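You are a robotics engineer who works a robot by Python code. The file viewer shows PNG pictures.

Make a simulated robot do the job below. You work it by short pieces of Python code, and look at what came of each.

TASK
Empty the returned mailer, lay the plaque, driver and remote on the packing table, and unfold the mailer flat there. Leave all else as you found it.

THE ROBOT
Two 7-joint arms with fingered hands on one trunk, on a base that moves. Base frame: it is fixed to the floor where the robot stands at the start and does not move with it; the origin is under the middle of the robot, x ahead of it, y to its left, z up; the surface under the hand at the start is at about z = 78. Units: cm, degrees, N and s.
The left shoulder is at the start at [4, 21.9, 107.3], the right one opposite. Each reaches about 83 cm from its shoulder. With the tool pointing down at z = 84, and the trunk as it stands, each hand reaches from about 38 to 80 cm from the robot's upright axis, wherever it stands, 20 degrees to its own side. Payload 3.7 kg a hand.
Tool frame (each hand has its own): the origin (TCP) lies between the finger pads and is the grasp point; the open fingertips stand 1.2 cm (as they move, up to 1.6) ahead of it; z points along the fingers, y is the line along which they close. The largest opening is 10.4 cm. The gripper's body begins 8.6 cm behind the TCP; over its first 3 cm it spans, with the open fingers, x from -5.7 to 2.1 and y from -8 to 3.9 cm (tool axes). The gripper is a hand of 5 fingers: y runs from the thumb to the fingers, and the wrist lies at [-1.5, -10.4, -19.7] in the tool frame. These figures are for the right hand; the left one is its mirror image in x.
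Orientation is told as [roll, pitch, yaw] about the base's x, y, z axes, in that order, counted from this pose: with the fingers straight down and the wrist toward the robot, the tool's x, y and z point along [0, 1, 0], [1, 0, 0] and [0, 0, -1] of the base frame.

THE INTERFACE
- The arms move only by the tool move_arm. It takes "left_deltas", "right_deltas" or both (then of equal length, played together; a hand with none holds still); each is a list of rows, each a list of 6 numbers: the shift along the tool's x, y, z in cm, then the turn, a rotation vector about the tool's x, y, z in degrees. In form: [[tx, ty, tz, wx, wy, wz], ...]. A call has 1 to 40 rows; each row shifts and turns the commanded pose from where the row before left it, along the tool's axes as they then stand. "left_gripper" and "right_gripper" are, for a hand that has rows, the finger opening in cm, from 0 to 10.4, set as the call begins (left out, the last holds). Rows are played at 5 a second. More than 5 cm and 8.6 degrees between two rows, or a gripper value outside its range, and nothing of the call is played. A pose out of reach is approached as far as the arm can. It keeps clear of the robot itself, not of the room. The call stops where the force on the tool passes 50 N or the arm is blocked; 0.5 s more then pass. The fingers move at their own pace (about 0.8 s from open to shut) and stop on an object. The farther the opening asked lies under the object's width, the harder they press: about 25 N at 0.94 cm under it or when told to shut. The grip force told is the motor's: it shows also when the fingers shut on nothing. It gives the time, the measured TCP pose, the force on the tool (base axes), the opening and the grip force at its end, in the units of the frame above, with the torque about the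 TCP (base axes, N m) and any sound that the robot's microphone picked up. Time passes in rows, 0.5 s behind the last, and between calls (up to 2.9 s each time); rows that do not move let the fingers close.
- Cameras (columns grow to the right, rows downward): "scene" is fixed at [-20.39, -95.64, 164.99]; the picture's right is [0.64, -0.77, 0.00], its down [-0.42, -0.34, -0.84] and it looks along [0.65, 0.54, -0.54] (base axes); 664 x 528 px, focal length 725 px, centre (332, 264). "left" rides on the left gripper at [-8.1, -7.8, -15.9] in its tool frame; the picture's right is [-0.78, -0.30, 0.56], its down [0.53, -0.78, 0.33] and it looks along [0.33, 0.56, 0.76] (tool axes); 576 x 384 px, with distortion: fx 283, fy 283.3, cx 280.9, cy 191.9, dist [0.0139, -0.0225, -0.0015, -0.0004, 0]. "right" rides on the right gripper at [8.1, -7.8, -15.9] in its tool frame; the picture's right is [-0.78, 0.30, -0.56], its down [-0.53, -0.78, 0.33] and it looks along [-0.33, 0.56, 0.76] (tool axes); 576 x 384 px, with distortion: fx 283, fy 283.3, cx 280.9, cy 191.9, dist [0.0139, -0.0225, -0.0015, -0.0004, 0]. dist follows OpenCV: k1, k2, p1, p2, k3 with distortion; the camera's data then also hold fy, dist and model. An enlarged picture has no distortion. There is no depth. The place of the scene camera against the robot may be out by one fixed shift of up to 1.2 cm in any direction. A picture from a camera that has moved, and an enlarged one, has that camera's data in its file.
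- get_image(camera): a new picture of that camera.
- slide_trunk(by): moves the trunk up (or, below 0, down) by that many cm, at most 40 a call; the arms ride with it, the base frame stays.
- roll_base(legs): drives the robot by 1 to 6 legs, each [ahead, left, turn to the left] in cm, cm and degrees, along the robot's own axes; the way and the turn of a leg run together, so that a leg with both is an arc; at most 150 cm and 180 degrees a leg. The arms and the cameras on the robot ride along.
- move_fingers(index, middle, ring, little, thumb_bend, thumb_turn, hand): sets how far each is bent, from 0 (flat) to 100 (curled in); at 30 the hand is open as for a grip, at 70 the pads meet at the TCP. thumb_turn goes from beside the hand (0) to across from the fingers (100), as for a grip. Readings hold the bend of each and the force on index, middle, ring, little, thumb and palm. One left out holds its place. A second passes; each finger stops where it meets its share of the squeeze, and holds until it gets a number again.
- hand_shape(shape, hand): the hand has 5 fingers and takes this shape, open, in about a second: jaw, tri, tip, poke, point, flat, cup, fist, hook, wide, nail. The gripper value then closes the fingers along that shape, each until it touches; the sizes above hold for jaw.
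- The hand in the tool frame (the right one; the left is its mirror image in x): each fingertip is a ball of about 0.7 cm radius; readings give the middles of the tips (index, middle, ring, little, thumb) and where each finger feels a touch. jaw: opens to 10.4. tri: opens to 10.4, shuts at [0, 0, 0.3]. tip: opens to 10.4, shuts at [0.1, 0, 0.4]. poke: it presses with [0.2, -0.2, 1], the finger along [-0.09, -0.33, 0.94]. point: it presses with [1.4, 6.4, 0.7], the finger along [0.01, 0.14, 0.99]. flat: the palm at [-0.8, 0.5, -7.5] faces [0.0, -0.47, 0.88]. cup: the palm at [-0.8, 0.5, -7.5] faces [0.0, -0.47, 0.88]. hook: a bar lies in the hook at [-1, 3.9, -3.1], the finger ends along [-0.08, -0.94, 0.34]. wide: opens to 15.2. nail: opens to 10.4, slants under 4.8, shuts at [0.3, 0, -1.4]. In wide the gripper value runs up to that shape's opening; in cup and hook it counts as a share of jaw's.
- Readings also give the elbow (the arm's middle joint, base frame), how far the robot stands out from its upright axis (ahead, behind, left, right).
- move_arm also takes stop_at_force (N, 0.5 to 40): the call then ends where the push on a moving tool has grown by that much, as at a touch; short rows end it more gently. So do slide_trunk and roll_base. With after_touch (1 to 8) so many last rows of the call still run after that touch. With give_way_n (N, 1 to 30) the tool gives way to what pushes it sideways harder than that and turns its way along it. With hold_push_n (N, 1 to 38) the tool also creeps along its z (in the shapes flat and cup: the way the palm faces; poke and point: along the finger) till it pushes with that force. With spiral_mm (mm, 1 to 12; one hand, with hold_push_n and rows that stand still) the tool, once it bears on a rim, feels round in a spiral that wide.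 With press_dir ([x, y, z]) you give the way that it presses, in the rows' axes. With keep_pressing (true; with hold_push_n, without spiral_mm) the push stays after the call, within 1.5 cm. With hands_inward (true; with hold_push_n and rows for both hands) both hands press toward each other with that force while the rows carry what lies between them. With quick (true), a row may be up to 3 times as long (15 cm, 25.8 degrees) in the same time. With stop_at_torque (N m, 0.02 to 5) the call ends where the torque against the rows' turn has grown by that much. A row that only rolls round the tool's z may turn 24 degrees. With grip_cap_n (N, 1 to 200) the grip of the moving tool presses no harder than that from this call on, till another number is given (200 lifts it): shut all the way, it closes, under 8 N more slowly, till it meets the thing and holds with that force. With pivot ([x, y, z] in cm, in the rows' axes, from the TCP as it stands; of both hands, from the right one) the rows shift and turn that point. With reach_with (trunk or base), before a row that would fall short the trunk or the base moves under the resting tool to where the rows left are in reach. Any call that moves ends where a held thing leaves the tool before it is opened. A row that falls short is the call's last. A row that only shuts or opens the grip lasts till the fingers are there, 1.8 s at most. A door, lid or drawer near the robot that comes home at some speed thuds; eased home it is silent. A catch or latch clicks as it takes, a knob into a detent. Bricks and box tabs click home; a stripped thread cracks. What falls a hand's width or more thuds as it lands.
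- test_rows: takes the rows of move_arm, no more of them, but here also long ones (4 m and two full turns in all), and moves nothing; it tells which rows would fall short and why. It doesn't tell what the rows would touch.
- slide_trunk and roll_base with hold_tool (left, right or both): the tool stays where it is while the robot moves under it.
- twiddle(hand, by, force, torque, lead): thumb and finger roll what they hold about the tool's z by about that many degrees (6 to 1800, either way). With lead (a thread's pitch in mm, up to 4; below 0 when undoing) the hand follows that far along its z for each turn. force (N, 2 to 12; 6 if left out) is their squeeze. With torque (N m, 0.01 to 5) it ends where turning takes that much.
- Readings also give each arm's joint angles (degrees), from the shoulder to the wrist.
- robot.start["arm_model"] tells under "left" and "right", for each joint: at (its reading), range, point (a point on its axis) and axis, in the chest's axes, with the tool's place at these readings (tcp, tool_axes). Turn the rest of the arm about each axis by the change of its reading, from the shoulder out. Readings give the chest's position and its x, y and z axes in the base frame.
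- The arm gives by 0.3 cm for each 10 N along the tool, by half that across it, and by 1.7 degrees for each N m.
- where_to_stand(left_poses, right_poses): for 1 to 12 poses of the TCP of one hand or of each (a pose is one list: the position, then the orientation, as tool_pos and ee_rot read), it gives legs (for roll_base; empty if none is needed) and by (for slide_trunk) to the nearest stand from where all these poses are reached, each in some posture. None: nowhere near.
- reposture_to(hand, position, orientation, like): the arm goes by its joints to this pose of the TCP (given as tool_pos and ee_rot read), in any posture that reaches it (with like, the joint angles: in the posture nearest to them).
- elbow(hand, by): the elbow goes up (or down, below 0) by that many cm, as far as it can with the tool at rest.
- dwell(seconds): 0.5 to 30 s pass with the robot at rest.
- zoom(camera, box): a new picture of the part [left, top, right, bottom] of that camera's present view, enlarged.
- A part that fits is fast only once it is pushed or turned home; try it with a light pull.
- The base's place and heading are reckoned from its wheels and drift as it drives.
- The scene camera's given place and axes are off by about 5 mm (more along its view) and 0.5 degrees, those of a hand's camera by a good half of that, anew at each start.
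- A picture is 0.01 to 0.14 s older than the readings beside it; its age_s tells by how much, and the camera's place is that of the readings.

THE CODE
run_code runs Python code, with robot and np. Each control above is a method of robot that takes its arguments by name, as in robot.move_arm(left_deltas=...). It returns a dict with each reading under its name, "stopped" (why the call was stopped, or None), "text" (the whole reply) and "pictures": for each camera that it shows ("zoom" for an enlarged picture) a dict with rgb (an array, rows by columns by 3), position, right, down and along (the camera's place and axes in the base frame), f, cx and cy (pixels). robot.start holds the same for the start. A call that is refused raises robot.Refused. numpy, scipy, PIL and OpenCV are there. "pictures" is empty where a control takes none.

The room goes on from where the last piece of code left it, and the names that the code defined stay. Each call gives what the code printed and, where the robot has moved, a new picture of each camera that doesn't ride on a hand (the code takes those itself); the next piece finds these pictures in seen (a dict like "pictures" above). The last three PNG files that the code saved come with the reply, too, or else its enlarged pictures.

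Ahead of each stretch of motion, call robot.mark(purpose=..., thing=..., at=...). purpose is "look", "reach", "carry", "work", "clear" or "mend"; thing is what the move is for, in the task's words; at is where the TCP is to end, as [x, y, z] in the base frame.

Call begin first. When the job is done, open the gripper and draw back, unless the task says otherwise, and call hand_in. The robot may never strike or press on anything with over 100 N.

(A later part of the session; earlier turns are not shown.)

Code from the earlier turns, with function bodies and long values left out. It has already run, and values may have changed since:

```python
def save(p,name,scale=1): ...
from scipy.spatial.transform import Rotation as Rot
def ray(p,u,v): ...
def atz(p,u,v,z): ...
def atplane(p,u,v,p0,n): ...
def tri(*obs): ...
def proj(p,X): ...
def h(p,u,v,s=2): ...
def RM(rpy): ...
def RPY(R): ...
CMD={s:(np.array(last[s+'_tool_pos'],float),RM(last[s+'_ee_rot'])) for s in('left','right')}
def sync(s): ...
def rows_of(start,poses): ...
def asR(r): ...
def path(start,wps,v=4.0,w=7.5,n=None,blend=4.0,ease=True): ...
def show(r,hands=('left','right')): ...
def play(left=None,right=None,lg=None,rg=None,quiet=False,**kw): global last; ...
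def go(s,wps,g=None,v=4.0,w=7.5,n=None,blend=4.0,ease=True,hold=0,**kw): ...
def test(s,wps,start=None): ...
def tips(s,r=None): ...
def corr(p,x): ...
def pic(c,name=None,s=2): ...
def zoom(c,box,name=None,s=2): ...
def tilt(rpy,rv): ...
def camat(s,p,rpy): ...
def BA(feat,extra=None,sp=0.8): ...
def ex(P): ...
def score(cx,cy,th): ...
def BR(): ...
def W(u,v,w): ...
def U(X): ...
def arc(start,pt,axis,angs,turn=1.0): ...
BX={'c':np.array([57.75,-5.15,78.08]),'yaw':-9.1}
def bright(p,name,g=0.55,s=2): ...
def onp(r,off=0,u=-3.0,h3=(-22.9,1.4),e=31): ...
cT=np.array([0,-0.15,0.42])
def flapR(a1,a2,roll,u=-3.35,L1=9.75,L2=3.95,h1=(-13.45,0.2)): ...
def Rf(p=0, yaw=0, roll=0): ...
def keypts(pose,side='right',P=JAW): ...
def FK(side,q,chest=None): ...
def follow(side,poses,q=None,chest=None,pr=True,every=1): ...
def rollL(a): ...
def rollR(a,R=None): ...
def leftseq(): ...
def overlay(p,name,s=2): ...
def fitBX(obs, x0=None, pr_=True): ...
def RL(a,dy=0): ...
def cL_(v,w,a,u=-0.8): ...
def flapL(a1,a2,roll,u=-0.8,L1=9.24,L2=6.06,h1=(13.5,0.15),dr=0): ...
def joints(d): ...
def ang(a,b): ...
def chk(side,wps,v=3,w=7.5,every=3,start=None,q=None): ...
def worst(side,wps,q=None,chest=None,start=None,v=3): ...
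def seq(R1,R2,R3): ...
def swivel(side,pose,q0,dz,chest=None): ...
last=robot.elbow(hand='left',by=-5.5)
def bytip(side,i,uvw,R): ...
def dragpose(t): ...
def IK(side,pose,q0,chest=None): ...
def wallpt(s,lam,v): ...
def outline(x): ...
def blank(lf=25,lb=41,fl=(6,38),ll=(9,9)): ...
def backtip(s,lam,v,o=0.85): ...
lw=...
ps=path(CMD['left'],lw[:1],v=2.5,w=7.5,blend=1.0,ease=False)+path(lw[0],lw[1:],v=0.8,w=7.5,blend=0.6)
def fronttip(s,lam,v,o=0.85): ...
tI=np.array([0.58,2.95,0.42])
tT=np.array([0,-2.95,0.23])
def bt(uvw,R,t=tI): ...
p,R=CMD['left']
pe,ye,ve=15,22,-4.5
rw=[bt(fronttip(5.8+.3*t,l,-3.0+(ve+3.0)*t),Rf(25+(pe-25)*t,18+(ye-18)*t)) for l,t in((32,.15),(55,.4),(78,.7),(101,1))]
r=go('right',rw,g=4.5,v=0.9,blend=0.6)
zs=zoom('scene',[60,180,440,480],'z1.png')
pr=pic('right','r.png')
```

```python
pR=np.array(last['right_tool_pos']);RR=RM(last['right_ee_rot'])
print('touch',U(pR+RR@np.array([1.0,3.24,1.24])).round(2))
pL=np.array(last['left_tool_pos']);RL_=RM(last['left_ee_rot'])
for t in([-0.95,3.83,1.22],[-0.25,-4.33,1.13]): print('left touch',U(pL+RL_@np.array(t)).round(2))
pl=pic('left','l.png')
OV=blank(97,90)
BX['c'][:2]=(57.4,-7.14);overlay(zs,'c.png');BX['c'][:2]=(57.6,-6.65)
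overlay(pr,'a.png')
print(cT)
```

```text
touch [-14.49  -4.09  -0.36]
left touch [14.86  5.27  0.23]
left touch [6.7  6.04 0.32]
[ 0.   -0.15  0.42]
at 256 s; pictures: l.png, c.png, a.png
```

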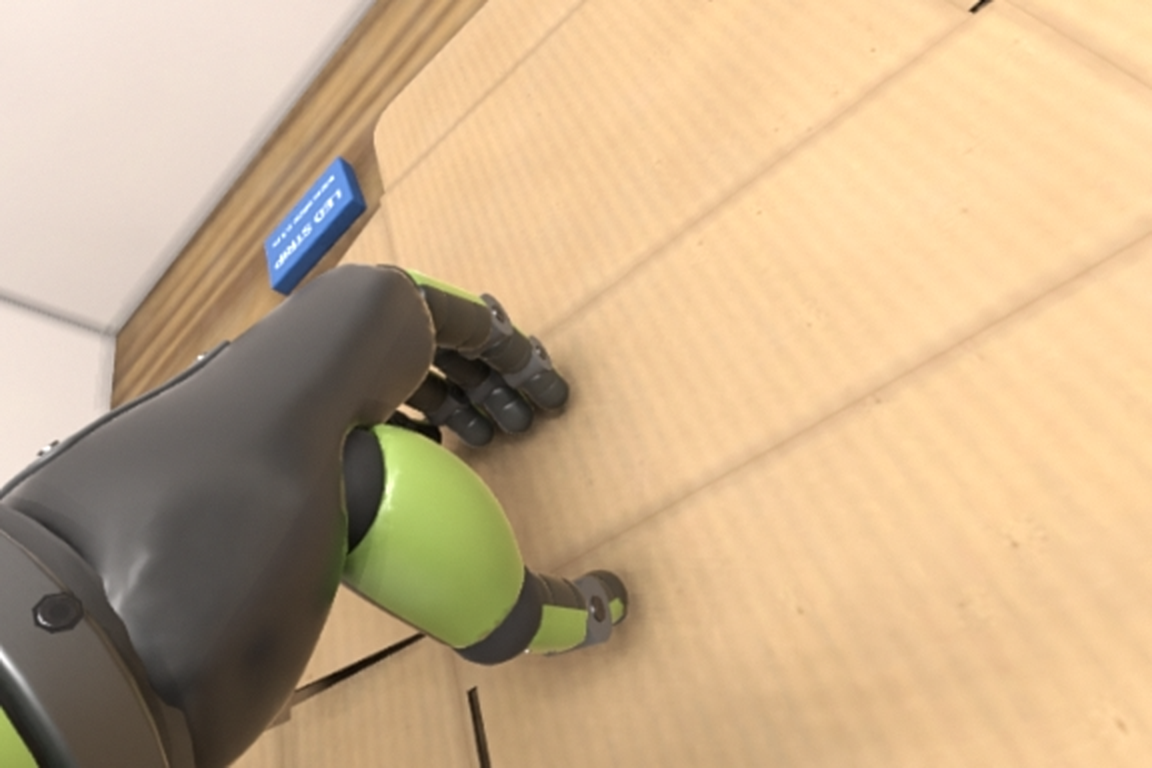

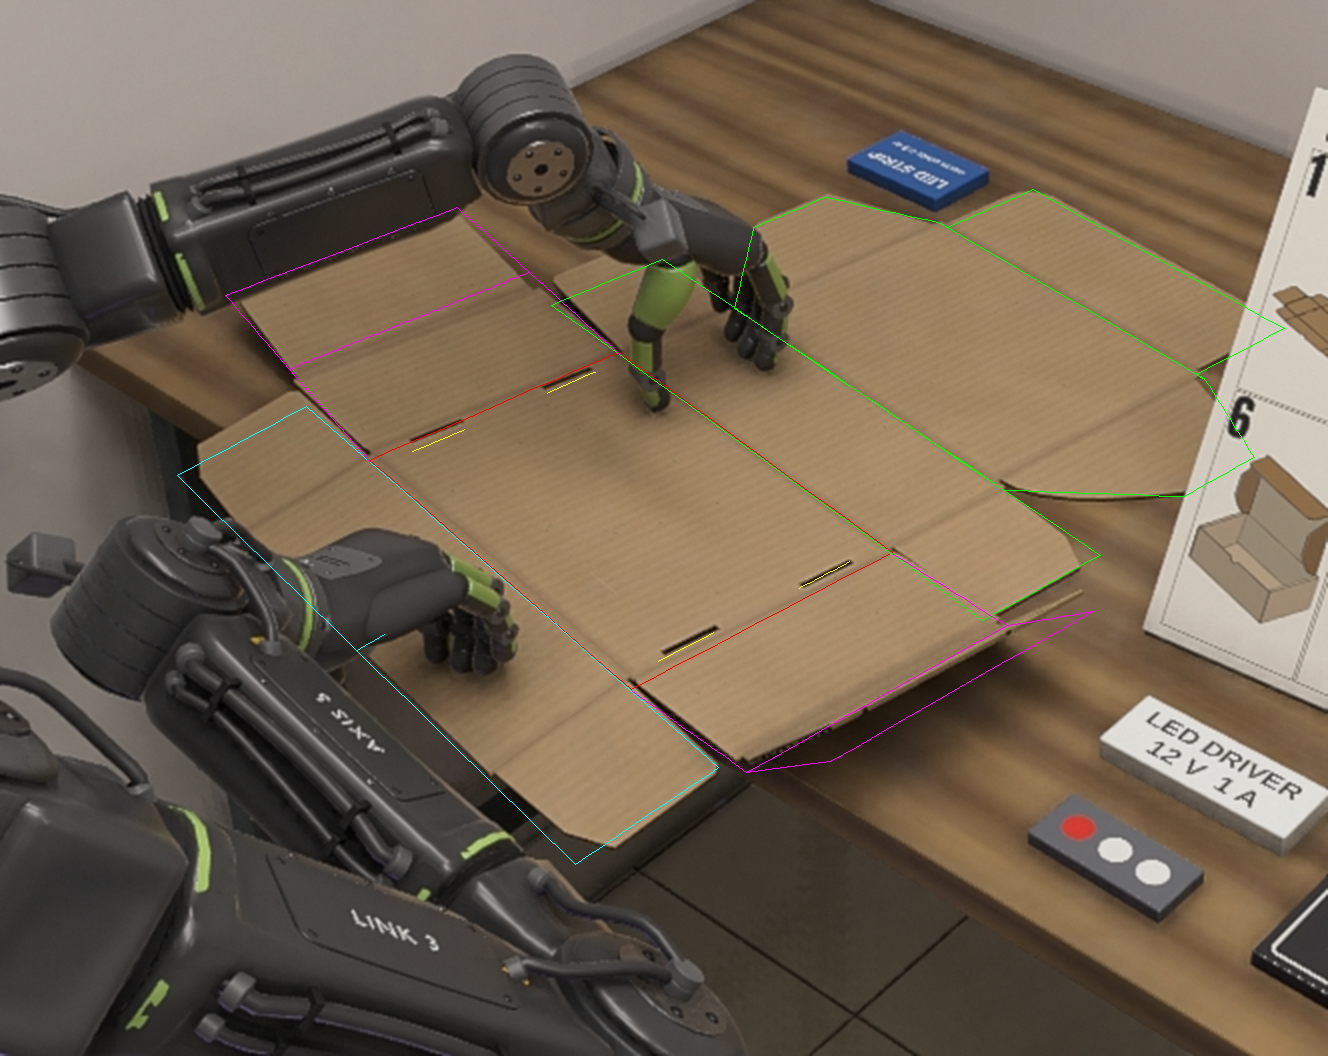

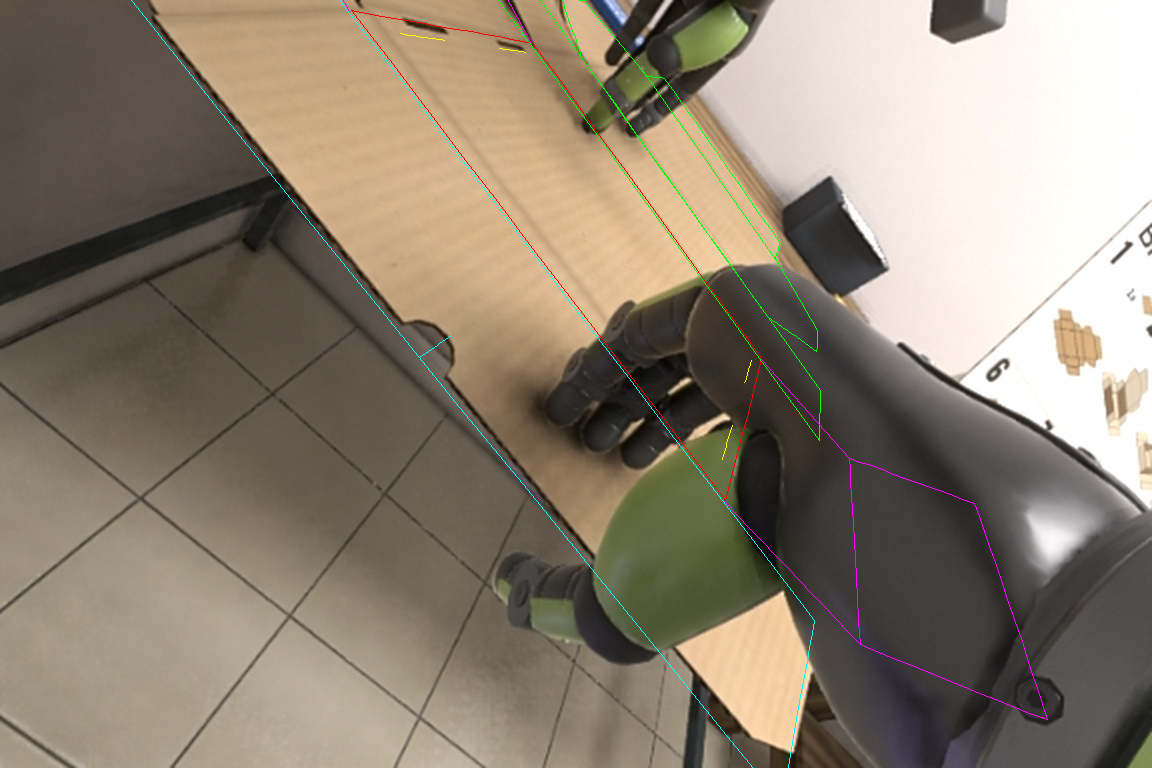

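```python
def skew(a,psi): return rollR(a)@Rot.from_rotvec([0,psi,0],degrees=True).as_matrix()
for psi in(-30,30): print(psi,(BR().T@skew(46,psi)[:,2]).round(2))
def flapS(a1,a2,roll,psi,u=-3.35,L1=9.75,L2=3.95,h1=(-13.45,0.2)):
    a1,a2=np.radians([a1,a2]);R=skew(roll,psi)
    return (W(u,h1[0]-L1*np.cos(a1)-L2*np.cos(a2),h1[1]+L1*np.sin(a1)+L2*np.sin(a2))-R@cT,R)
def cabd(P):
    P=np.atleast_2d(P);d=np.c_[np.maximum(P[:,0]-28,0),np.maximum(P[:,1]+58,0),np.maximum(P[:,2]-95,0)];return np.linalg.norm(d,axis=1)
def armclear(E):
    return min(cabd(E[:,:3]*(1-t)+E[:,3:6]*t).min() for t in np.linspace(0,1,6))
for psi in(0,-15,-30,-45):
    R=skew(46,psi);g=flapS(6,38,46,psi);pre=(g[0]-R[:,2]*6,R)
    up=(CMD['right'][0]+[0,-3,8],CMD['right'][1])
    seq=[up,(pre[0]+[0,2,5],R),pre,g,flapS(30,45,46,psi),flapS(60,52,46,psi),flapS(83,57,46,psi)]
    E,er,q=worst('right',seq[:3]);print('psi',psi,'pre',E[-1].round(0),round(er,2),q.round(0),'clear',round(armclear(E),1))
    for dz in(0,-5,-10):
        q1=swivel('right',pre,q,dz);E2,er2,q2=worst('right',seq[3:],q=q1,start=pre)
        print('    dz',dz,FK('right',q1)[2][3].round(0),q1.round(0),'end',E2[-1].round(0),round(er2,2),'clear',round(armclear(E2),1),'q6',E2[:,6].min().round(0))
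```

```text
-30 [ 0.5   0.62 -0.6 ]
30 [-0.5   0.62 -0.6 ]
psi 0 pre [ 18. -54.  92.  47. -58.  92. -85.] 0.0 [ 37.  50. -25.  65. 137. -85. -87.] clear 0.7
    dz 0 [ 18. -54.  92.] [ 37.  50. -25.  65. 137. -85. -87.] end [ 21. -51.  92.  49. -44.  98. -66.] 0.0 clear 3.5 q6 -84.0
    dz -5 [ 20. -48.  87.] [ 33.  35.   3.  65. 112. -99. -77.] end [ 23. -43.  86.  49. -44.  98. -85.] 0.0 clear 7.0 q6 -98.0
    dz -10 [ 23. -42.  85.] [  36.   21.   26.   67.   90. -113.  -73.] end [ 24. -37.  84.  49. -44.  98. -99.] 0.0 clear 11.1 q6 -113.0
psi -15 pre [ 11. -56.  90.  40. -56.  92. -67.] 0.01 [ 17.  54. -10.  85. 136. -67. -92.] clear 0.0
    dz 0 [ 11. -56.  90.] [ 17.  54. -10.  85. 136. -67. -92.] end [ 17. -53.  90.  44. -43.  98. -51.] 0.0 clear 2.7 q6 -66.0
    dz -5 [ 12. -51.  85.] [ 16.  41.   6.  85. 119. -79. -82.] end [ 18. -47.  85.  44. -43.  98. -65.] 0.0 clear 4.8 q6 -78.0
    dz -10 [ 18. -40.  81.] [  25.   17.   32.   85.   91. -105.  -76.] end [ 20. -37.  82.  44. -43.  98. -88.] 0.0 clear 9.6 q6 -104.0
psi -30 pre [  8. -61. 102.  34. -54.  91.  40.] 0.0 [ 25.  79. -49. 100.   7.  40.  40.] clear 1.2
    dz 0 [  8. -61. 102.] [ 25.  79. -49. 100.   7.  40.  40.] end [ 16. -58.  99.  39. -41.  96.  17.] 0.0 clear 0.9 q6 17.0
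    dz -5 [  6. -60.  97.] [  3.  70. -18. 100. -15.  41.  57.] end [ 15. -57.  96.  39. -41.  96.  20.] 0.0 clear 0.0 q6 20.0
    dz -10 [  5. -57.  92.] [ -2.  60.  -4. 100. -35.  46.  72.] end [ 14. -56.  92.  39. -41.  96.  26.] 0.0 clear 1.1 q6 26.0
psi -45 pre [  7. -61. 103.  29. -50.  88. -35.] 0.59 [  27.   83.  -63.  111. -136.  -35.  172.] clear 1.8
    dz 0 [  7. -61. 103.] [  27.   83.  -63.  111. -136.  -35.  172.] end [ 14. -58.  96.  35. -38.  94.  -3.] 0.0 clear 0.9 q6 -35.0
    dz -5 [  5. -61. 101.] [   1.   79.  -35.  112. -139.  -32.  172.] end [ 14. -58.  96.  35. -38.  94.  -3.] 0.01 clear 0.9 q6 -34.0
    dz -10 [  4. -61.  99.] [  -9.   75.  -23.  113. -143.  -29.  172.] end [ 14. -58.  96.  35. -38.  94.  -3.] 0.02 clear 0.9 q6 -34.0
at 256 s; pictures: none, as the robot has not moved
```

```python
psi=-10
R=skew(46,psi);g=flapS(6,42,46,psi);pre=(g[0]-R[:,2]*6.5+[0,0.5,1.0],R)
up=(CMD['right'][0]+[2,-5,11],Rf(10,32,5))
E,er,qu=worst('right',[(CMD['right'][0]+[0,0,4],CMD['right'][1]),up]);print('up',E[-1].round(0),qu.round(0))
E,er,q=worst('right',[(pre[0]+[0,3,5],R),pre],q=qu,start=up);print(E.round(0)[::2])
for dz in(-7,-8,-9):
    q1=swivel('right',pre,q,dz);print(dz,q1.round(0),FK('right',q1)[2][3].round(0))
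q1=swivel('right',pre,q,-8)
for t in np.linspace(0,1,9):
    qq=qu+(q1-qu)*t;p_,R_,Jt=FK('right',qq);K=keypts((p_,R_))
    print(round(t,2),'tcp',U(p_).round(0),'minw',K[:,2].min().round(1),'elb',Jt[3].round(0),'wr',Jt[5].round(0),'clear',round(armclear(np.r_[Jt[3],Jt[5]][None]),1))
seq=[g,flapS(30,45,46,psi),flapS(60,52,46,psi),flapS(83,57,46,psi)]
E2,er2,q2=worst('right',seq,q=q1,start=pre);print(E2.round(0),armclear(E2))
```

```text
up [ 26. -46.  91.  29. -21. 106. -95.] [ 51.  34. -53. 136.  32. -95.  51.]
[[ 24. -48.  92.  29. -23. 106. -89.]
 [ 18. -55.  94.  31. -31. 104. -60.]
 [ 13. -59.  98.  33. -39. 103. -33.]
 [ 11. -58.  95.  37. -46. 101. -42.]
 [ 13. -56.  92.  41. -52.  99. -64.]
 [ 13. -55.  90.  42. -56.  95. -73.]]
-7 [  27.   24.   23.   81.   99. -101.  -72.] [ 18. -44.  83.]
-8 [  30.   19.   29.   82.   91. -108.  -71.] [ 20. -41.  83.]
-9 [  29.   19.   30.   82.   91. -107.  -71.] [ 20. -41.  83.]
0.0 tcp [-15. -11.  11.] minw 9.2 elb [ 26. -46.  91.] wr [ 29. -21. 106.] clear 11.6
0.12 tcp [-12. -13.  11.] minw 10.1 elb [ 25. -46.  90.] wr [ 33. -23. 108.] clear 12.3
0.25 tcp [-10. -15.  11.] minw 10.8 elb [ 25. -45.  89.] wr [ 36. -26. 109.] clear 13.0
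0.38 tcp [ -8. -17.  11.] minw 11.0 elb [ 24. -44.  88.] wr [ 40. -30. 109.] clear 13.6
0.5 tcp [ -7. -19.  11.] minw 10.8 elb [ 24. -44.  87.] wr [ 42. -35. 108.] clear 14.2
0.62 tcp [ -6. -22.  11.] minw 9.9 elb [ 23. -43.  86.] wr [ 44. -41. 107.] clear 14.8
0.75 tcp [ -5. -25.  11.] minw 8.5 elb [ 22. -43.  85.] wr [ 44. -46. 103.] clear 14.2
0.88 tcp [ -5. -27.  10.] minw 6.9 elb [ 21. -42.  84.] wr [ 44. -52.  99.] clear 12.2
1.0 tcp [ -5. -30.  10.] minw 5.2 elb [ 20. -41.  83.] wr [ 42. -57.  94.] clear 9.3
[[  20.  -41.   82.   43.  -56.   93. -107.]
 [  20.  -40.   82.   44.  -54.   90. -105.]
 [  20.  -39.   82.   44.  -53.   89. -103.]
 [  20.  -38.   82.   44.  -52.   92. -103.]
 [  21.  -38.   82.   45.  -50.   94. -101.]
 [  21.  -37.   82.   45.  -48.   96.  -99.]
 [  22.  -37.   82.   46.  -45.   97.  -95.]
 [  22.  -37.   82.   46.  -44.   98.  -92.]] 9.985729994652505
at 256 s; pictures: none, as the robot has not moved
```

```python
pre=(g[0]-R[:,2]*7+[0,0.5,2.2],R)
q1=swivel('right',pre,q,-7.3);print(q1.round(0),FK('right',q1)[2][3].round(0))
wps=[]
for t in np.linspace(0,1,13)[1:]:
    qq=qu+(q1-qu)*t;p_,R_,Jt=FK('right',qq);wps.append((p_,R_))
    print(round(t,2),'thumb',U(p_+R_@tT).round(1),'idx',U(p_+R_@tI).round(1),'little',U(p_+R_@np.array([-4.2,3.2,-1.2])).round(1))
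E,er,qe=worst('right',wps,q=qu,start=up);print(E.round(0)[::2],armclear(E))
```

```text
[  31.   20.   29.   83.   92. -108.  -69.] [ 20. -42.  83.]
0.08 thumb [-15.2 -13.6  10.2] idx [-10.7  -9.8  10.8] little [ -8.  -13.7  12.7]
0.17 thumb [-13.6 -15.2  10.7] idx [ -9.3 -11.1  10.9] little [ -6.3 -14.7  12.8]
0.25 thumb [-12.1 -16.8  11. ] idx [ -8.2 -12.4  11.1] little [ -4.8 -15.7  12.9]
0.33 thumb [-10.9 -18.5  11.3] idx [ -7.3 -13.8  11.2] little [ -3.6 -16.8  12.9]
0.42 thumb [ -9.7 -20.3  11.5] idx [ -6.6 -15.2  11.4] little [ -2.6 -18.   12.9]
0.5 thumb [ -8.7 -22.   11.5] idx [ -6.1 -16.7  11.7] little [ -1.9 -19.1  12.9]
0.58 thumb [ -7.8 -23.8  11.3] idx [ -5.7 -18.3  12. ] little [ -1.3 -20.4  13.1]
0.67 thumb [ -7.  -25.6  11. ] idx [ -5.5 -20.   12.2] little [ -0.9 -21.7  13.3]
0.75 thumb [ -6.3 -27.3  10.6] idx [ -5.3 -21.8  12.5] little [ -0.6 -23.3  13.6]
0.83 thumb [ -5.6 -29.   10.1] idx [ -5.2 -23.8  12.8] little [ -0.5 -25.1  14. ]
0.92 thumb [ -5.1 -30.8   9.5] idx [ -5.2 -25.9  12.9] little [ -0.6 -27.3  14.5]
1.0 thumb [ -4.7 -32.6   9. ] idx [ -5.2 -28.3  13. ] little [ -0.8 -29.9  14.9]
[[ 26. -47.  92.  30. -22. 107. -94.]
 [ 25. -50.  95.  37. -27. 109. -86.]
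 [ 23. -52.  95.  42. -35. 109. -80.]
 [ 20. -54.  94.  44. -42. 107. -76.]
 [ 18. -54.  92.  44. -48. 103. -76.]
 [ 16. -53.  89.  43. -54.  99. -78.]
 [ 14. -52.  88.  42. -57.  95. -81.]] 3.781511498734055
at 256 s; pictures: none, as the robot has not moved
```

```python
up=(CMD['right'][0]+[2,-4,9.5],Rf(10,30,4))
robot.mark(purpose='reach',thing='mailer (right inner panel)',at=pre[0].round(1).tolist())
r=go('right',[(CMD['right'][0]+[0,0,4],CMD['right'][1]),up],v=3,blend=1.5,g=4.2)
qu=np.array(last['right_joint angles'])
mn=min(U(FK('right',qu+(q1-qu)*t)[0]+FK('right',qu+(q1-qu)*t)[1]@tT)[2] for t in np.linspace(0.6,1,9))
print('thumb min',mn)
if mn>8.3 and not r['stopped']:
    r=robot.reposture_to(hand='right',position=pre[0].round(2).tolist(),orientation=RPY(pre[1]).round(1).tolist(),like=q1.round(1).tolist());last=r;sync('right');print(r['text'])
zs=zoom('scene',[60,180,440,480],'z1.png');pr=pic('right','r.png')
```

```text
t 257.7 stopped None
right pos [41.66, -13.81, 87.12] rot [-1.7, -10.4, 19.8] F [0.4, -0.5, 0.5] T [0.01, 0.03, 0.03] open 4.19 grip 0.0
   bend [54.0, 54.0, 54.0, 54.0, 54.0, 100.0] ff [0.1, 0.1, 0.0, 0.0, 0.0, 0.0] elbow [26.6, -45.06, 90.58] q [50.8, 30.4, -56.2, 134.3, 27.0, -97.3, 53.4]
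   TEXT ['left_touch: [[-1.0, 3.73, 1.17], [0.74, 3.49, 1.2], -, -, [-0.26, -4.31, 1.11]]', "right joints allow a turn about the tool's z of: [20.0, -240.0]"]
   out [76.6, 39.3, 29.9, 44.0] chest [-0.16, -8.4, 107.58]
thumb min 8.92475961850272
t: 260.0
left_tool_pos: [69.69, -2.34, 79.5]
left_ee_rot: [-0.1, -0.1, -10.2]
left_force: [0.8, 0.3, 2.9]
left_ft_torque: [0.01, 0.03, 0.01]
left_opening: 5.95
left_grip_force: 0.8
left_shape: jaw
left_bend: [47.0, 47.0, 47.0, 47.0, 47.0, 100.0]
left_finger forces: [0.1, 0.2, 0.0, 0.0, 2.3, 0.1]
left_fingertips: [[-0.64, 3.72, 0.35], [1.05, 3.73, 0.41], [2.84, 3.73, -0.03], [4.28, 3.92, -1.18], [0.08, -3.69, 0.34]]
left_touch: [-, [0.63, 3.61, 1.26], -, -, [-0.31, -4.19, 1.28]]
left_joint angles: [64.8, 2.9, -43.5, 47.2, 28.4, -65.3, 19.9]
left_elbow: [33.03, 13.88, 95.6]
right_tool_pos: [41.97, -23.92, 82.31]
right_ee_rot: [15.8, -2.1, 65.5]
right_force: [-0.6, 0.2, 0.3]
right_ft_torque: [0.01, 0.0, 0.02]
right_opening: 4.18
right_grip_force: 0.2
right_shape: jaw
right_bend: [54.0, 54.0, 54.0, 54.0, 54.0, 100.0]
right_finger forces: [0.0, 0.0, 0.1, 0.0, 0.0, 0.0]
right_fingertips: [[0.61, 2.83, 0.42], [-1.11, 2.81, 0.41], [-2.64, 2.91, -0.03], [-4.17, 2.94, -1.15], [0.08, -2.94, 0.23]]
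right_joint angles: [37.1, 41.5, -28.3, 104.6, 86.9, -85.9, -20.3]
right_elbow: [20.08, -50.73, 89.13]
the right forearm leant on something, up to 17 N
trunk travel left (down, up): [-31.4, 15.7]
robot x, y, heading: [-0.07, -8.28, -0.0]
stands out: [76.8, 39.1, 29.9, 50.2]
chest position: [0.2, -8.41, 107.72]
chest axes: [[1.0, -0.0002, -0.0021], [0.0002, 1.0, 0.0002], [0.0021, -0.0002, 1.0]]
stops so far: 1
stopped (right hand): the arm was blocked (forearm on something outside); the commanded pose is now the measured one
at 260 s; pictures: scene, z1.png, r.png
```

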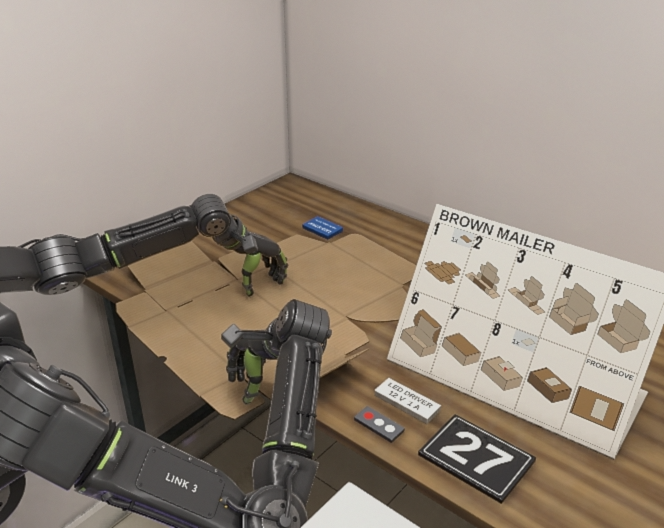

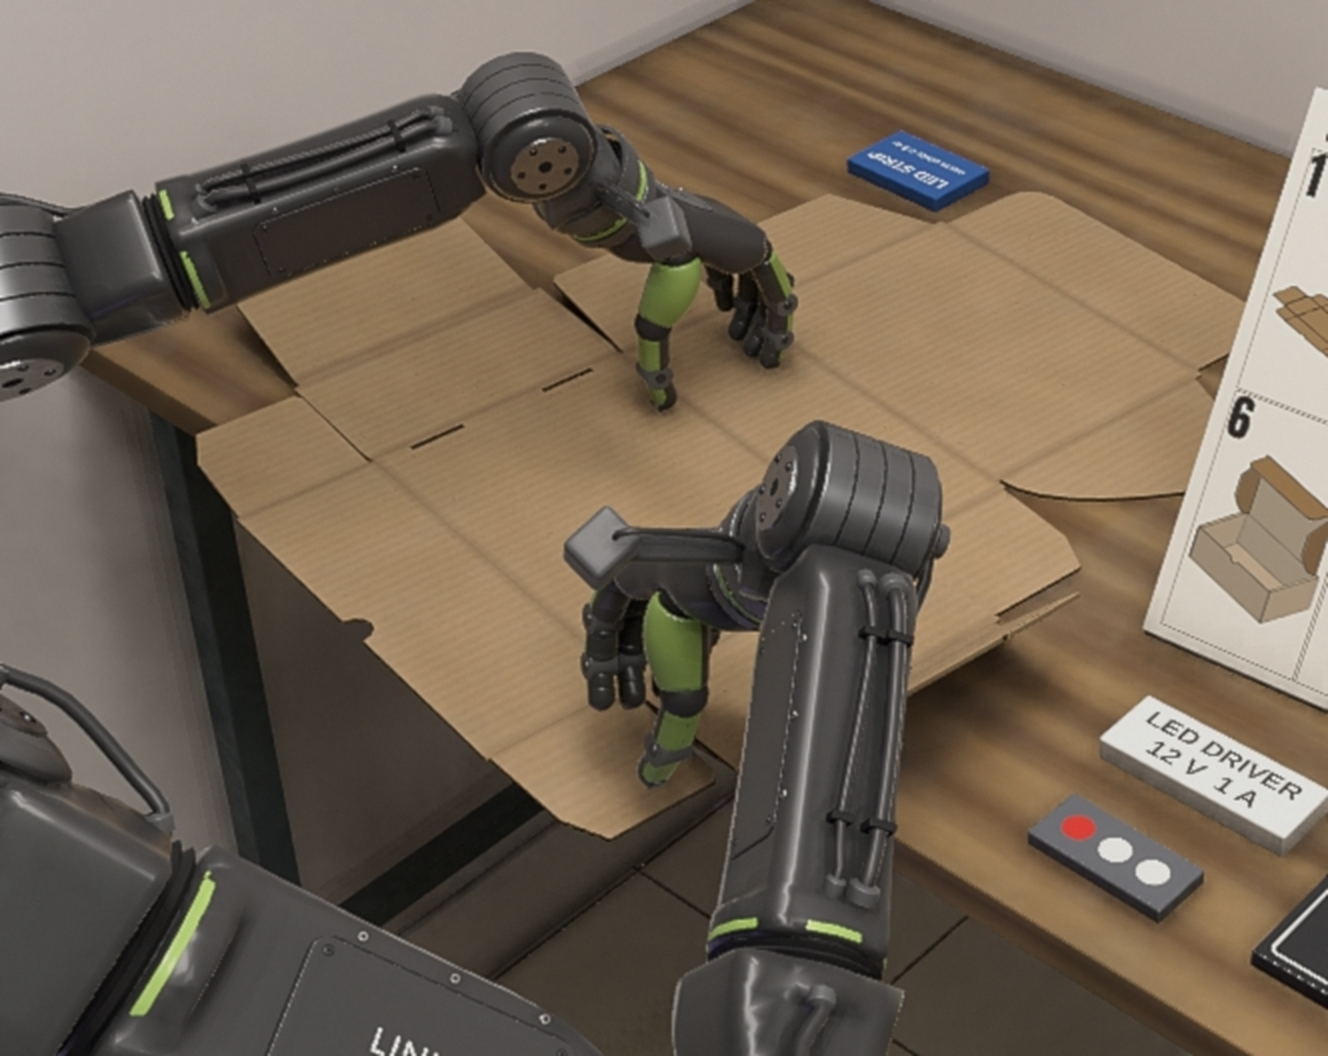

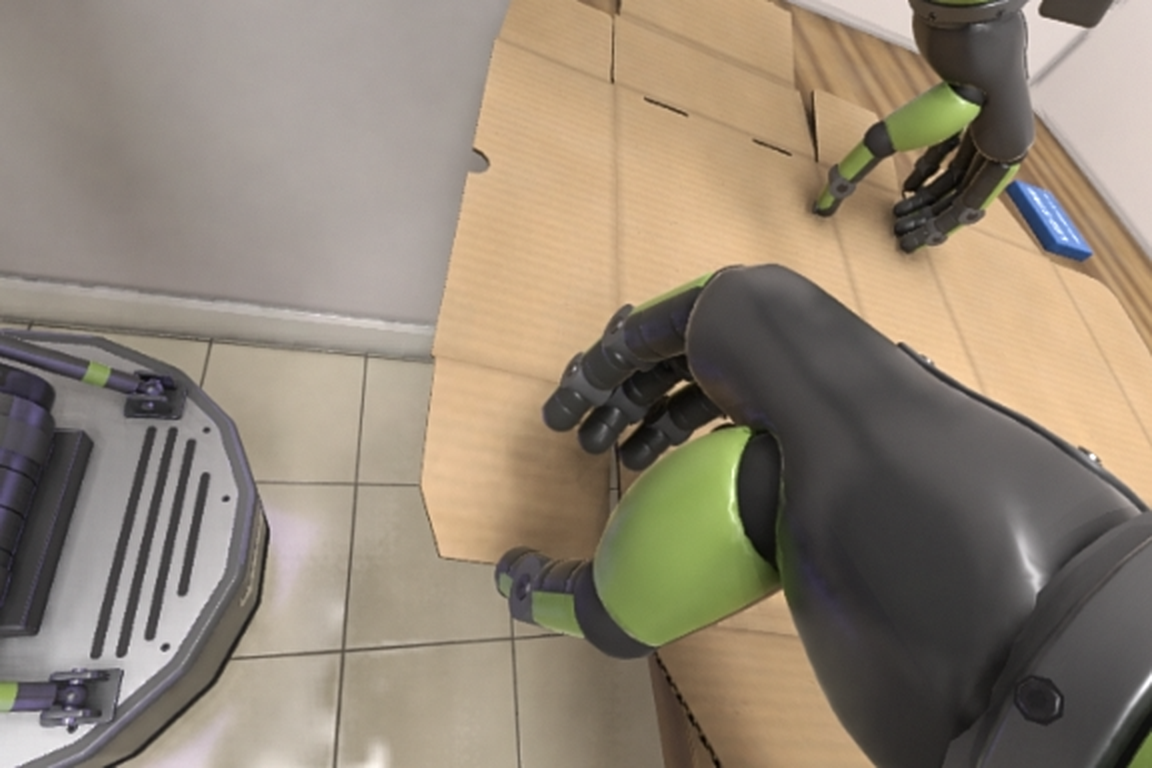

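```python
sync('left');sync('right')
q0=np.array(last['right_joint angles']);cur=CMD['right']
print(U(cur[0]).round(1),keypts(cur).round(1))
for dz in(-3,-5,-6,-7):
    qs=swivel('right',cur,q0,dz);print('dz',dz,qs.round(0),FK('right',qs)[2][3].round(0))
    for nm,seq in(('direct',[(cur[0]+[2,0,7],cur[1]),(pre[0]+[-1,3,2],skew(35,psi)),pre]),):
        E,er,qe=worst('right',seq,q=qs,start=cur);print(E.round(0)[::2],round(er,2),'clear',round(armclear(E),1))
```

```text
[-12.5 -19.7   4.2] [[-11.6 -13.8   4.3]
 [-10.1 -14.2   3.8]
 [ -8.4 -14.5   3.7]
 [ -6.5 -15.4   5.1]
 [-14.1 -25.4   3.8]
 [-10.3 -12.8   9.1]
 [ -4.3 -15.2   8.3]
 [ -3.6 -18.3  12.4]
 [-10.9 -16.4  14.6]
 [-13.2 -28.1  12.9]
 [-18.  -26.9  21.4]]
dz -3 [ 33.  34. -19. 104.  81. -94. -22.] [ 20. -47.  86.]
[[  21.  -47.   87.   44.  -37.  102.  -96.]
 [  24.  -47.   89.   45.  -37.  107. -100.]
 [  21.  -48.   88.   44.  -42.  106.  -95.]
 [  19.  -49.   87.   42.  -48.  104.  -92.]
 [  17.  -48.   85.   42.  -53.  101.  -91.]
 [  17.  -47.   84.   42.  -57.   95.  -94.]] 0.0 clear 6.3
dz -5 [  31.   27.  -12.  104.   75. -102.  -24.] [ 20. -44.  84.]
[[  21.  -44.   85.   44.  -37.  102. -103.]
 [  24.  -44.   88.   45.  -37.  107. -107.]
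 [  22.  -45.   87.   44.  -42.  106. -103.]
 [  20.  -46.   85.   42.  -48.  104.  -99.]
 [  19.  -46.   84.   42.  -53.  101.  -98.]
 [  18.  -45.   84.   42.  -57.   95. -100.]] 0.0 clear 7.4
dz -6 [  30.   23.   -8.  104.   72. -106.  -25.] [ 20. -43.  83.]
[[  21.  -42.   84.   44.  -37.  102. -107.]
 [  25.  -42.   87.   45.  -37.  107. -111.]
 [  23.  -44.   86.   44.  -42.  106. -107.]
 [  21.  -44.   85.   42.  -48.  104. -104.]
 [  20.  -44.   84.   42.  -53.  101. -103.]
 [  19.  -44.   83.   42.  -57.   95. -103.]] 0.0 clear 8.1
dz -7 [  29.   18.   -3.  104.   67. -112.  -27.] [ 21. -40.  82.]
[[  22.  -40.   83.   44.  -37.  102. -113.]
 [  25.  -40.   86.   45.  -37.  107. -115.]
 [  23.  -42.   85.   44.  -42.  106. -111.]
 [  21.  -42.   84.   42.  -48.  104. -107.]
 [  20.  -42.   83.   42.  -53.  101. -106.]
 [  20.  -42.   83.   42.  -57.   95. -106.]] 0.0 clear 8.7
at 260 s; pictures: none, as the robot has not moved
```

```python
def atu(p,px,u,dc=(0,0)):
    o,d=ray(*h(p,*px)) if True else None
    o=U(np.array(o)+[dc[0],dc[1],0]);d=np.array(d)@BR();t=(u-o[0])/d[0];return (o+t*d).round(2)
print('far free corner',atu(zs,(1079,594),8.4,(0.2,0.5)),'far h3',atu(zs,(998,617),8.6,(0.2,0.5)))
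OV=blank(88,90,fl=(6,45));overlay(pr,'a.png')
for ro in(25,30):
  for ps_ in(0,-10):
    g=flapS(6,45,ro,ps_);a=flapS(6,45,ro,ps_,u=-14)
    qs=swivel('right',cur,q0,-5.5)
    seq=[a,g,flapS(30,50,ro+5,ps_),flapS(60,55,ro+11,ps_),flapS(87,61,ro+16,ps_)]
    E,er,qe=worst('right',seq,q=qs,start=cur);print(ro,ps_,'clear',round(armclear(E),1));print(E.round(0)[::2])
```

```text
far free corner [  8.4  -28.74   6.86] far h3 [  8.6  -22.46   1.38]
25 0 clear 11.1
[[  19.  -44.   84.   43.  -38.  100. -103.]
 [  15.  -45.   82.   40.  -43.   98. -100.]
 [  13.  -45.   82.   39.  -48.   96. -100.]
 [  18.  -45.   84.   45.  -49.   96. -100.]
 [  22.  -45.   86.   48.  -49.   97. -100.]
 [  23.  -43.   86.   49.  -48.  100.  -99.]
 [  24.  -40.   85.   49.  -44.  100.  -95.]]
25 -10 clear 11.3
[[  19.  -44.   84.   43.  -38.  100. -102.]
 [  15.  -45.   82.   39.  -42.   99.  -97.]
 [  11.  -45.   81.   35.  -46.   97.  -94.]
 [  13.  -45.   81.   39.  -48.   96.  -94.]
 [  18.  -45.   83.   44.  -49.   96.  -94.]
 [  20.  -44.   84.   45.  -48.   99.  -94.]
 [  21.  -42.   84.   46.  -45.  100.  -91.]
 [  22.  -39.   83.   46.  -42.  100.  -87.]]
30 0 clear 10.7
[[  19.  -44.   84.   43.  -38.  100. -102.]
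 [  15.  -45.   82.   40.  -44.   98.  -99.]
 [  13.  -45.   81.   38.  -49.   95. -100.]
 [  17.  -45.   83.   44.  -50.   94. -100.]
 [  21.  -44.   85.   48.  -50.   95. -100.]
 [  23.  -43.   85.   49.  -49.   98.  -99.]
 [  24.  -40.   85.   49.  -45.   98.  -94.]]
30 -10 clear 10.7
[[  19.  -44.   84.   43.  -38.  100. -102.]
 [  15.  -45.   82.   39.  -42.   98.  -97.]
 [  10.  -45.   80.   35.  -47.   96.  -94.]
 [  12.  -44.   81.   38.  -49.   94.  -93.]
 [  17.  -44.   83.   43.  -50.   94.  -93.]
 [  19.  -44.   83.   45.  -49.   97.  -93.]
 [  21.  -41.   83.   45.  -46.   98.  -90.]
 [  21.  -39.   83.   46.  -43.   98.  -86.]]
at 260 s; pictures: a.png
```

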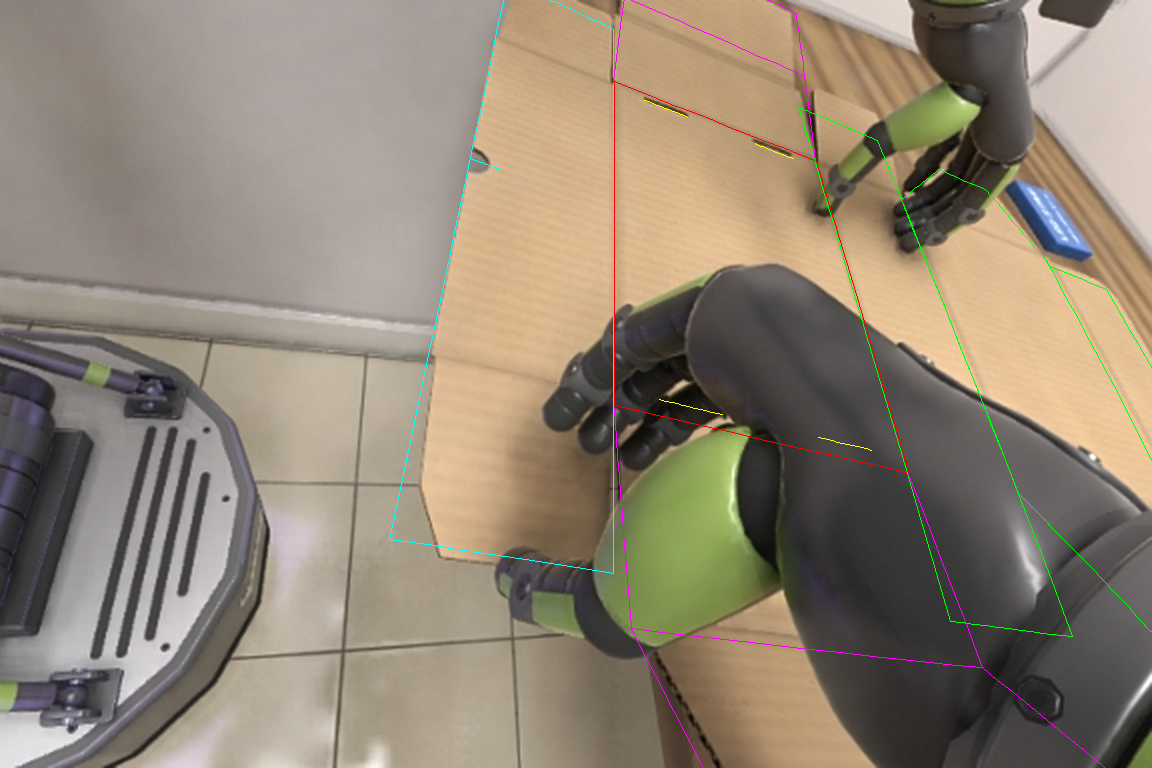

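```python
robot.mark(purpose='mend',thing='right elbow away from the cabinet',at=np.round(CMD['right'][0],1).tolist())
r=robot.elbow(hand='right',by=-6);last=r;show(r,['right']);print([l for l in r['text'].split('\n') if 'leant' in l or 'stopped' in l or 'elbow' in l])
sync('left');p,R=CMD['left']
robot.mark(purpose='work',thing='mailer (hold it down)',at=(p+[0,0,-0.3]).round(1).tolist())
r=play(left=[(p+[0,0,-0.1],R)]*2,hold_push_n=22,keep_pressing=True)
```

```text
t 261.0 stopped None
right pos [41.92, -23.88, 82.29] rot [15.8, -2.1, 65.4] F [-1.1, 0.2, 0.7] T [0.02, -0.02, 0.01] open 4.18 grip 0.0
   bend [54.0, 54.0, 54.0, 54.0, 54.0, 100.0] ff [0.0, 0.0, 0.0, 0.0, 0.0, 0.0] elbow [20.12, -43.35, 83.58] q [30.1, 24.4, -9.0, 104.9, 72.7, -105.0, -23.6]
   TEXT ['left_touch: [-, [0.76, 3.67, 1.23], -, -, [-0.3, -4.08, 1.19]]', 'the right forearm leant on something, up to 7 N', 'stops so far: 1']
   out [76.8, 39.2, 29.9, 41.6] chest [0.2, -8.46, 107.71]
['left_elbow: [33.03, 13.88, 95.6]', 'right_elbow: [20.12, -43.35, 83.58]', 'the right forearm leant on something, up to 7 N']
t 261.7 stopped None
left pos [69.75, -2.48, 79.42] rot [0.0, -0.1, -10.4] F [0.2, 1.1, 15.2] T [0.01, 0.39, 0.04] open 5.94 grip 1.0
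   bend [47.0, 48.0, 47.0, 47.0, 47.0, 100.0] ff [2.1, 1.5, 0.1, 0.1, 12.5, 0.0] elbow [33.33, 13.35, 95.55] q [65.1, 2.5, -43.3, 45.9, 28.5, -64.5, 19.4]
   TEXT ['left_touch: [[-0.97, 3.88, 1.22], [0.84, 3.66, 1.14], -, -, [-0.3, -4.19, 1.07]]', "left joints allow a turn about the tool's z of: [40.0, -50.0]", 'stops so far: 1']
   out [76.9, 39.3, 29.6, 41.7] chest [0.08, -8.59, 107.66]
at 262 s; pictures: scene
```

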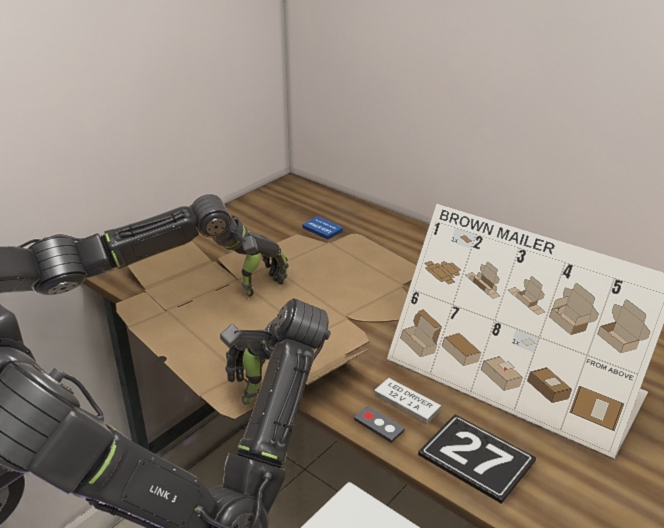

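```python
sync('right');psi=0
g=flapS(6,43,30,psi,L2=4.1);a=flapS(6,43,27,psi,u=-11.6,L2=4.1)
robot.mark(purpose='reach',thing='mailer (right inner panel)',at=g[0].round(1).tolist())
r=go('right',[(a[0]+BR()@[-0.6,0,0.3],a[1]),(a[0]+BR()@[1.0,0,0.2],skew(28,psi))],g=6,v=2.0,blend=1.0)
print([l for l in r['text'].split('\n') if 'leant' in l or 'stopped' in l or 'elbow' in l or 'pressing' in l])
pr=pic('right','r.png');overlay(pr,'a.png')
```

```text
t 263.9 stopped None
right pos [42.83, -30.59, 83.0] rot [-0.3, -28.1, 80.3] F [0.2, -0.3, -0.8] T [-0.01, -0.03, -0.02] open 5.85 grip 0.1
   bend [48.0, 47.0, 47.0, 47.0, 48.0, 100.0] ff [0.0, 0.1, 0.1, 0.0, 0.0, 0.0] elbow [14.8, -46.39, 82.49] q [19.5, 29.9, 7.7, 97.4, 94.1, -96.9, -60.6]
   TEXT ['left_touch: [[-1.02, 3.88, 1.24], [0.81, 3.54, 1.24], -, -, [-0.23, -4.32, 1.12]]', "right joints allow a turn about the tool's z of: [200.0, -130.0]", 'stops so far: 1']
   out [76.9, 39.3, 29.5, 45.7] chest [-0.09, -8.59, 107.6]
['left_still pressing with: 22', 'left_elbow: [33.18, 13.2, 95.76]', 'right_elbow: [14.8, -46.39, 82.49]']
at 264 s; pictures: scene, r.png, a.png
```

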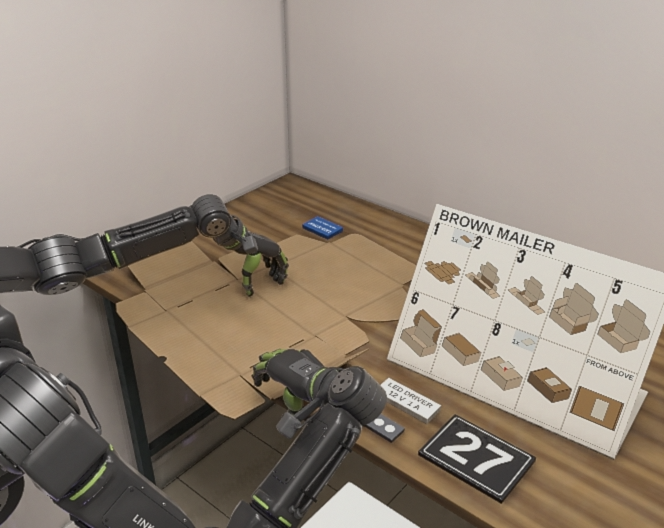

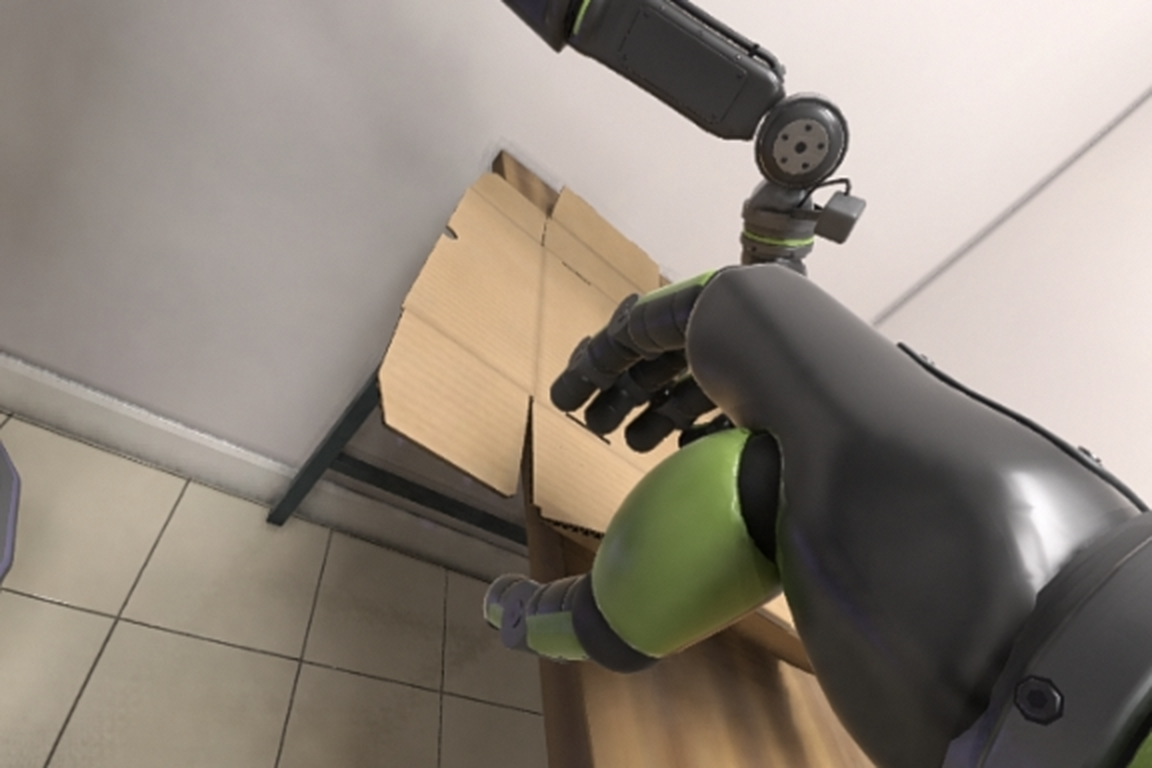

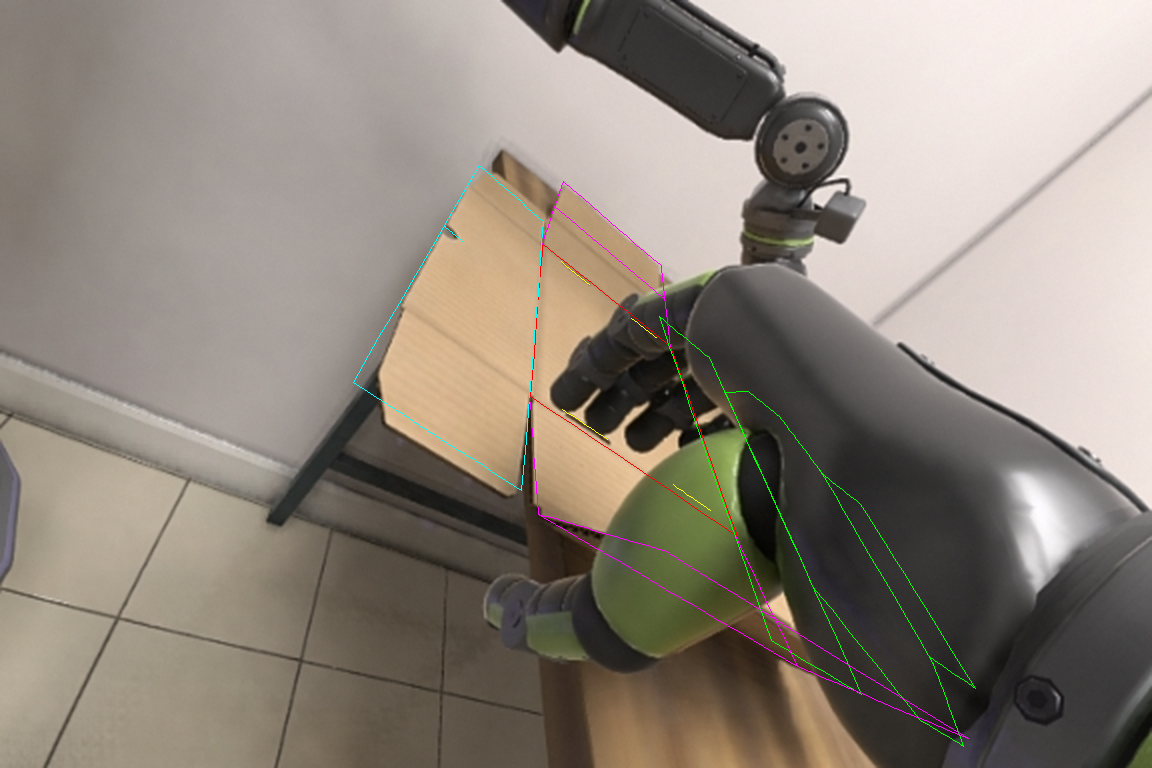

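```python
psi=-4
g=flapS(6,44,30,psi,L2=4.1,u=-3.6)
E,er,qe=worst('right',[g],v=2);print(E.round(0),armclear(E))
r=go('right',[g],v=2.0,blend=1.0)
def notes(r): print([l for l in r['text'].split('\n') if any(k in l for k in('leant','stopped','elbow','pressing','sound','heard','short'))])
notes(r)
if not r['stopped'] and r['right_elbow'][1]>-49:
    r=play(right=[g]*3,rg=0);notes(r)
pr=pic('right','r.png');pl=pic('left','l.png')
```

```text
[[ 15. -46.  83.  42. -49.  95. -97.]
 [ 16. -46.  83.  43. -50.  95. -96.]
 [ 18. -46.  84.  45. -50.  95. -96.]
 [ 19. -46.  84.  46. -50.  95. -95.]
 [ 19. -46.  85.  47. -51.  94. -95.]] 10.332677552312543
t 265.5 stopped None
right pos [49.75, -31.97, 82.63] rot [-4.1, -30.2, 80.2] F [-0.1, -0.1, -0.8] T [0.01, -0.02, 0.01] open 5.85 grip 0.1
   bend [48.0, 47.0, 47.0, 47.0, 48.0, 100.0] ff [0.1, 0.0, 0.0, 0.0, 0.0, 0.0] elbow [19.64, -45.42, 84.33] q [29.6, 28.4, 4.3, 81.3, 91.5, -94.9, -70.2]
   TEXT ['left_touch: [[-1.03, 3.94, 1.23], [0.83, 3.49, 1.23], -, -, [-0.18, -4.26, 1.12]]', "right joints allow a turn about the tool's z of: [140.0, -110.0]", 'stops so far: 1']
   out [76.9, 39.3, 29.5, 47.3] chest [-0.07, -8.6, 107.6]
['left_still pressing with: 22', 'left_elbow: [33.18, 13.2, 95.76]', 'right_elbow: [19.64, -45.42, 84.33]']
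t 268.4 stopped None
right pos [49.7, -31.89, 82.77] rot [-4.3, -30.5, 80.6] F [1.9, 4.4, -0.9] T [0.14, -0.11, 0.09] open 0.01 grip 25.2
   bend [70.0, 71.0, 71.0, 72.0, 68.0, 100.0] ff [13.7, 10.0, 5.0, 0.0, 25.2, 0.0] elbow [19.56, -45.71, 84.63] q [29.8, 28.3, 4.3, 81.0, 91.7, -94.9, -70.6]
   TEXT ['left_touch: [[-1.03, 3.85, 1.27], [0.98, 3.48, 1.19], -, -, [-0.24, -4.22, 1.09]]', 'right_touch: [[0.55, -0.11, 0.41], [-0.67, -0.04, 0.67], [-2.85, -0.27, 0.19], -, [0.02, -0.42, 0.21]]', "right joints allow a turn about the tool's z of: [140.0, -110.0]", 'stops so far: 1']
   out [76.9, 39.3, 29.5, 47.2] chest [-0.05, -8.54, 107.6]
['left_still pressing with: 22', 'left_elbow: [33.18, 13.2, 95.76]', 'right_elbow: [19.56, -45.71, 84.63]']
at 268 s; pictures: scene, r.png, l.png
```

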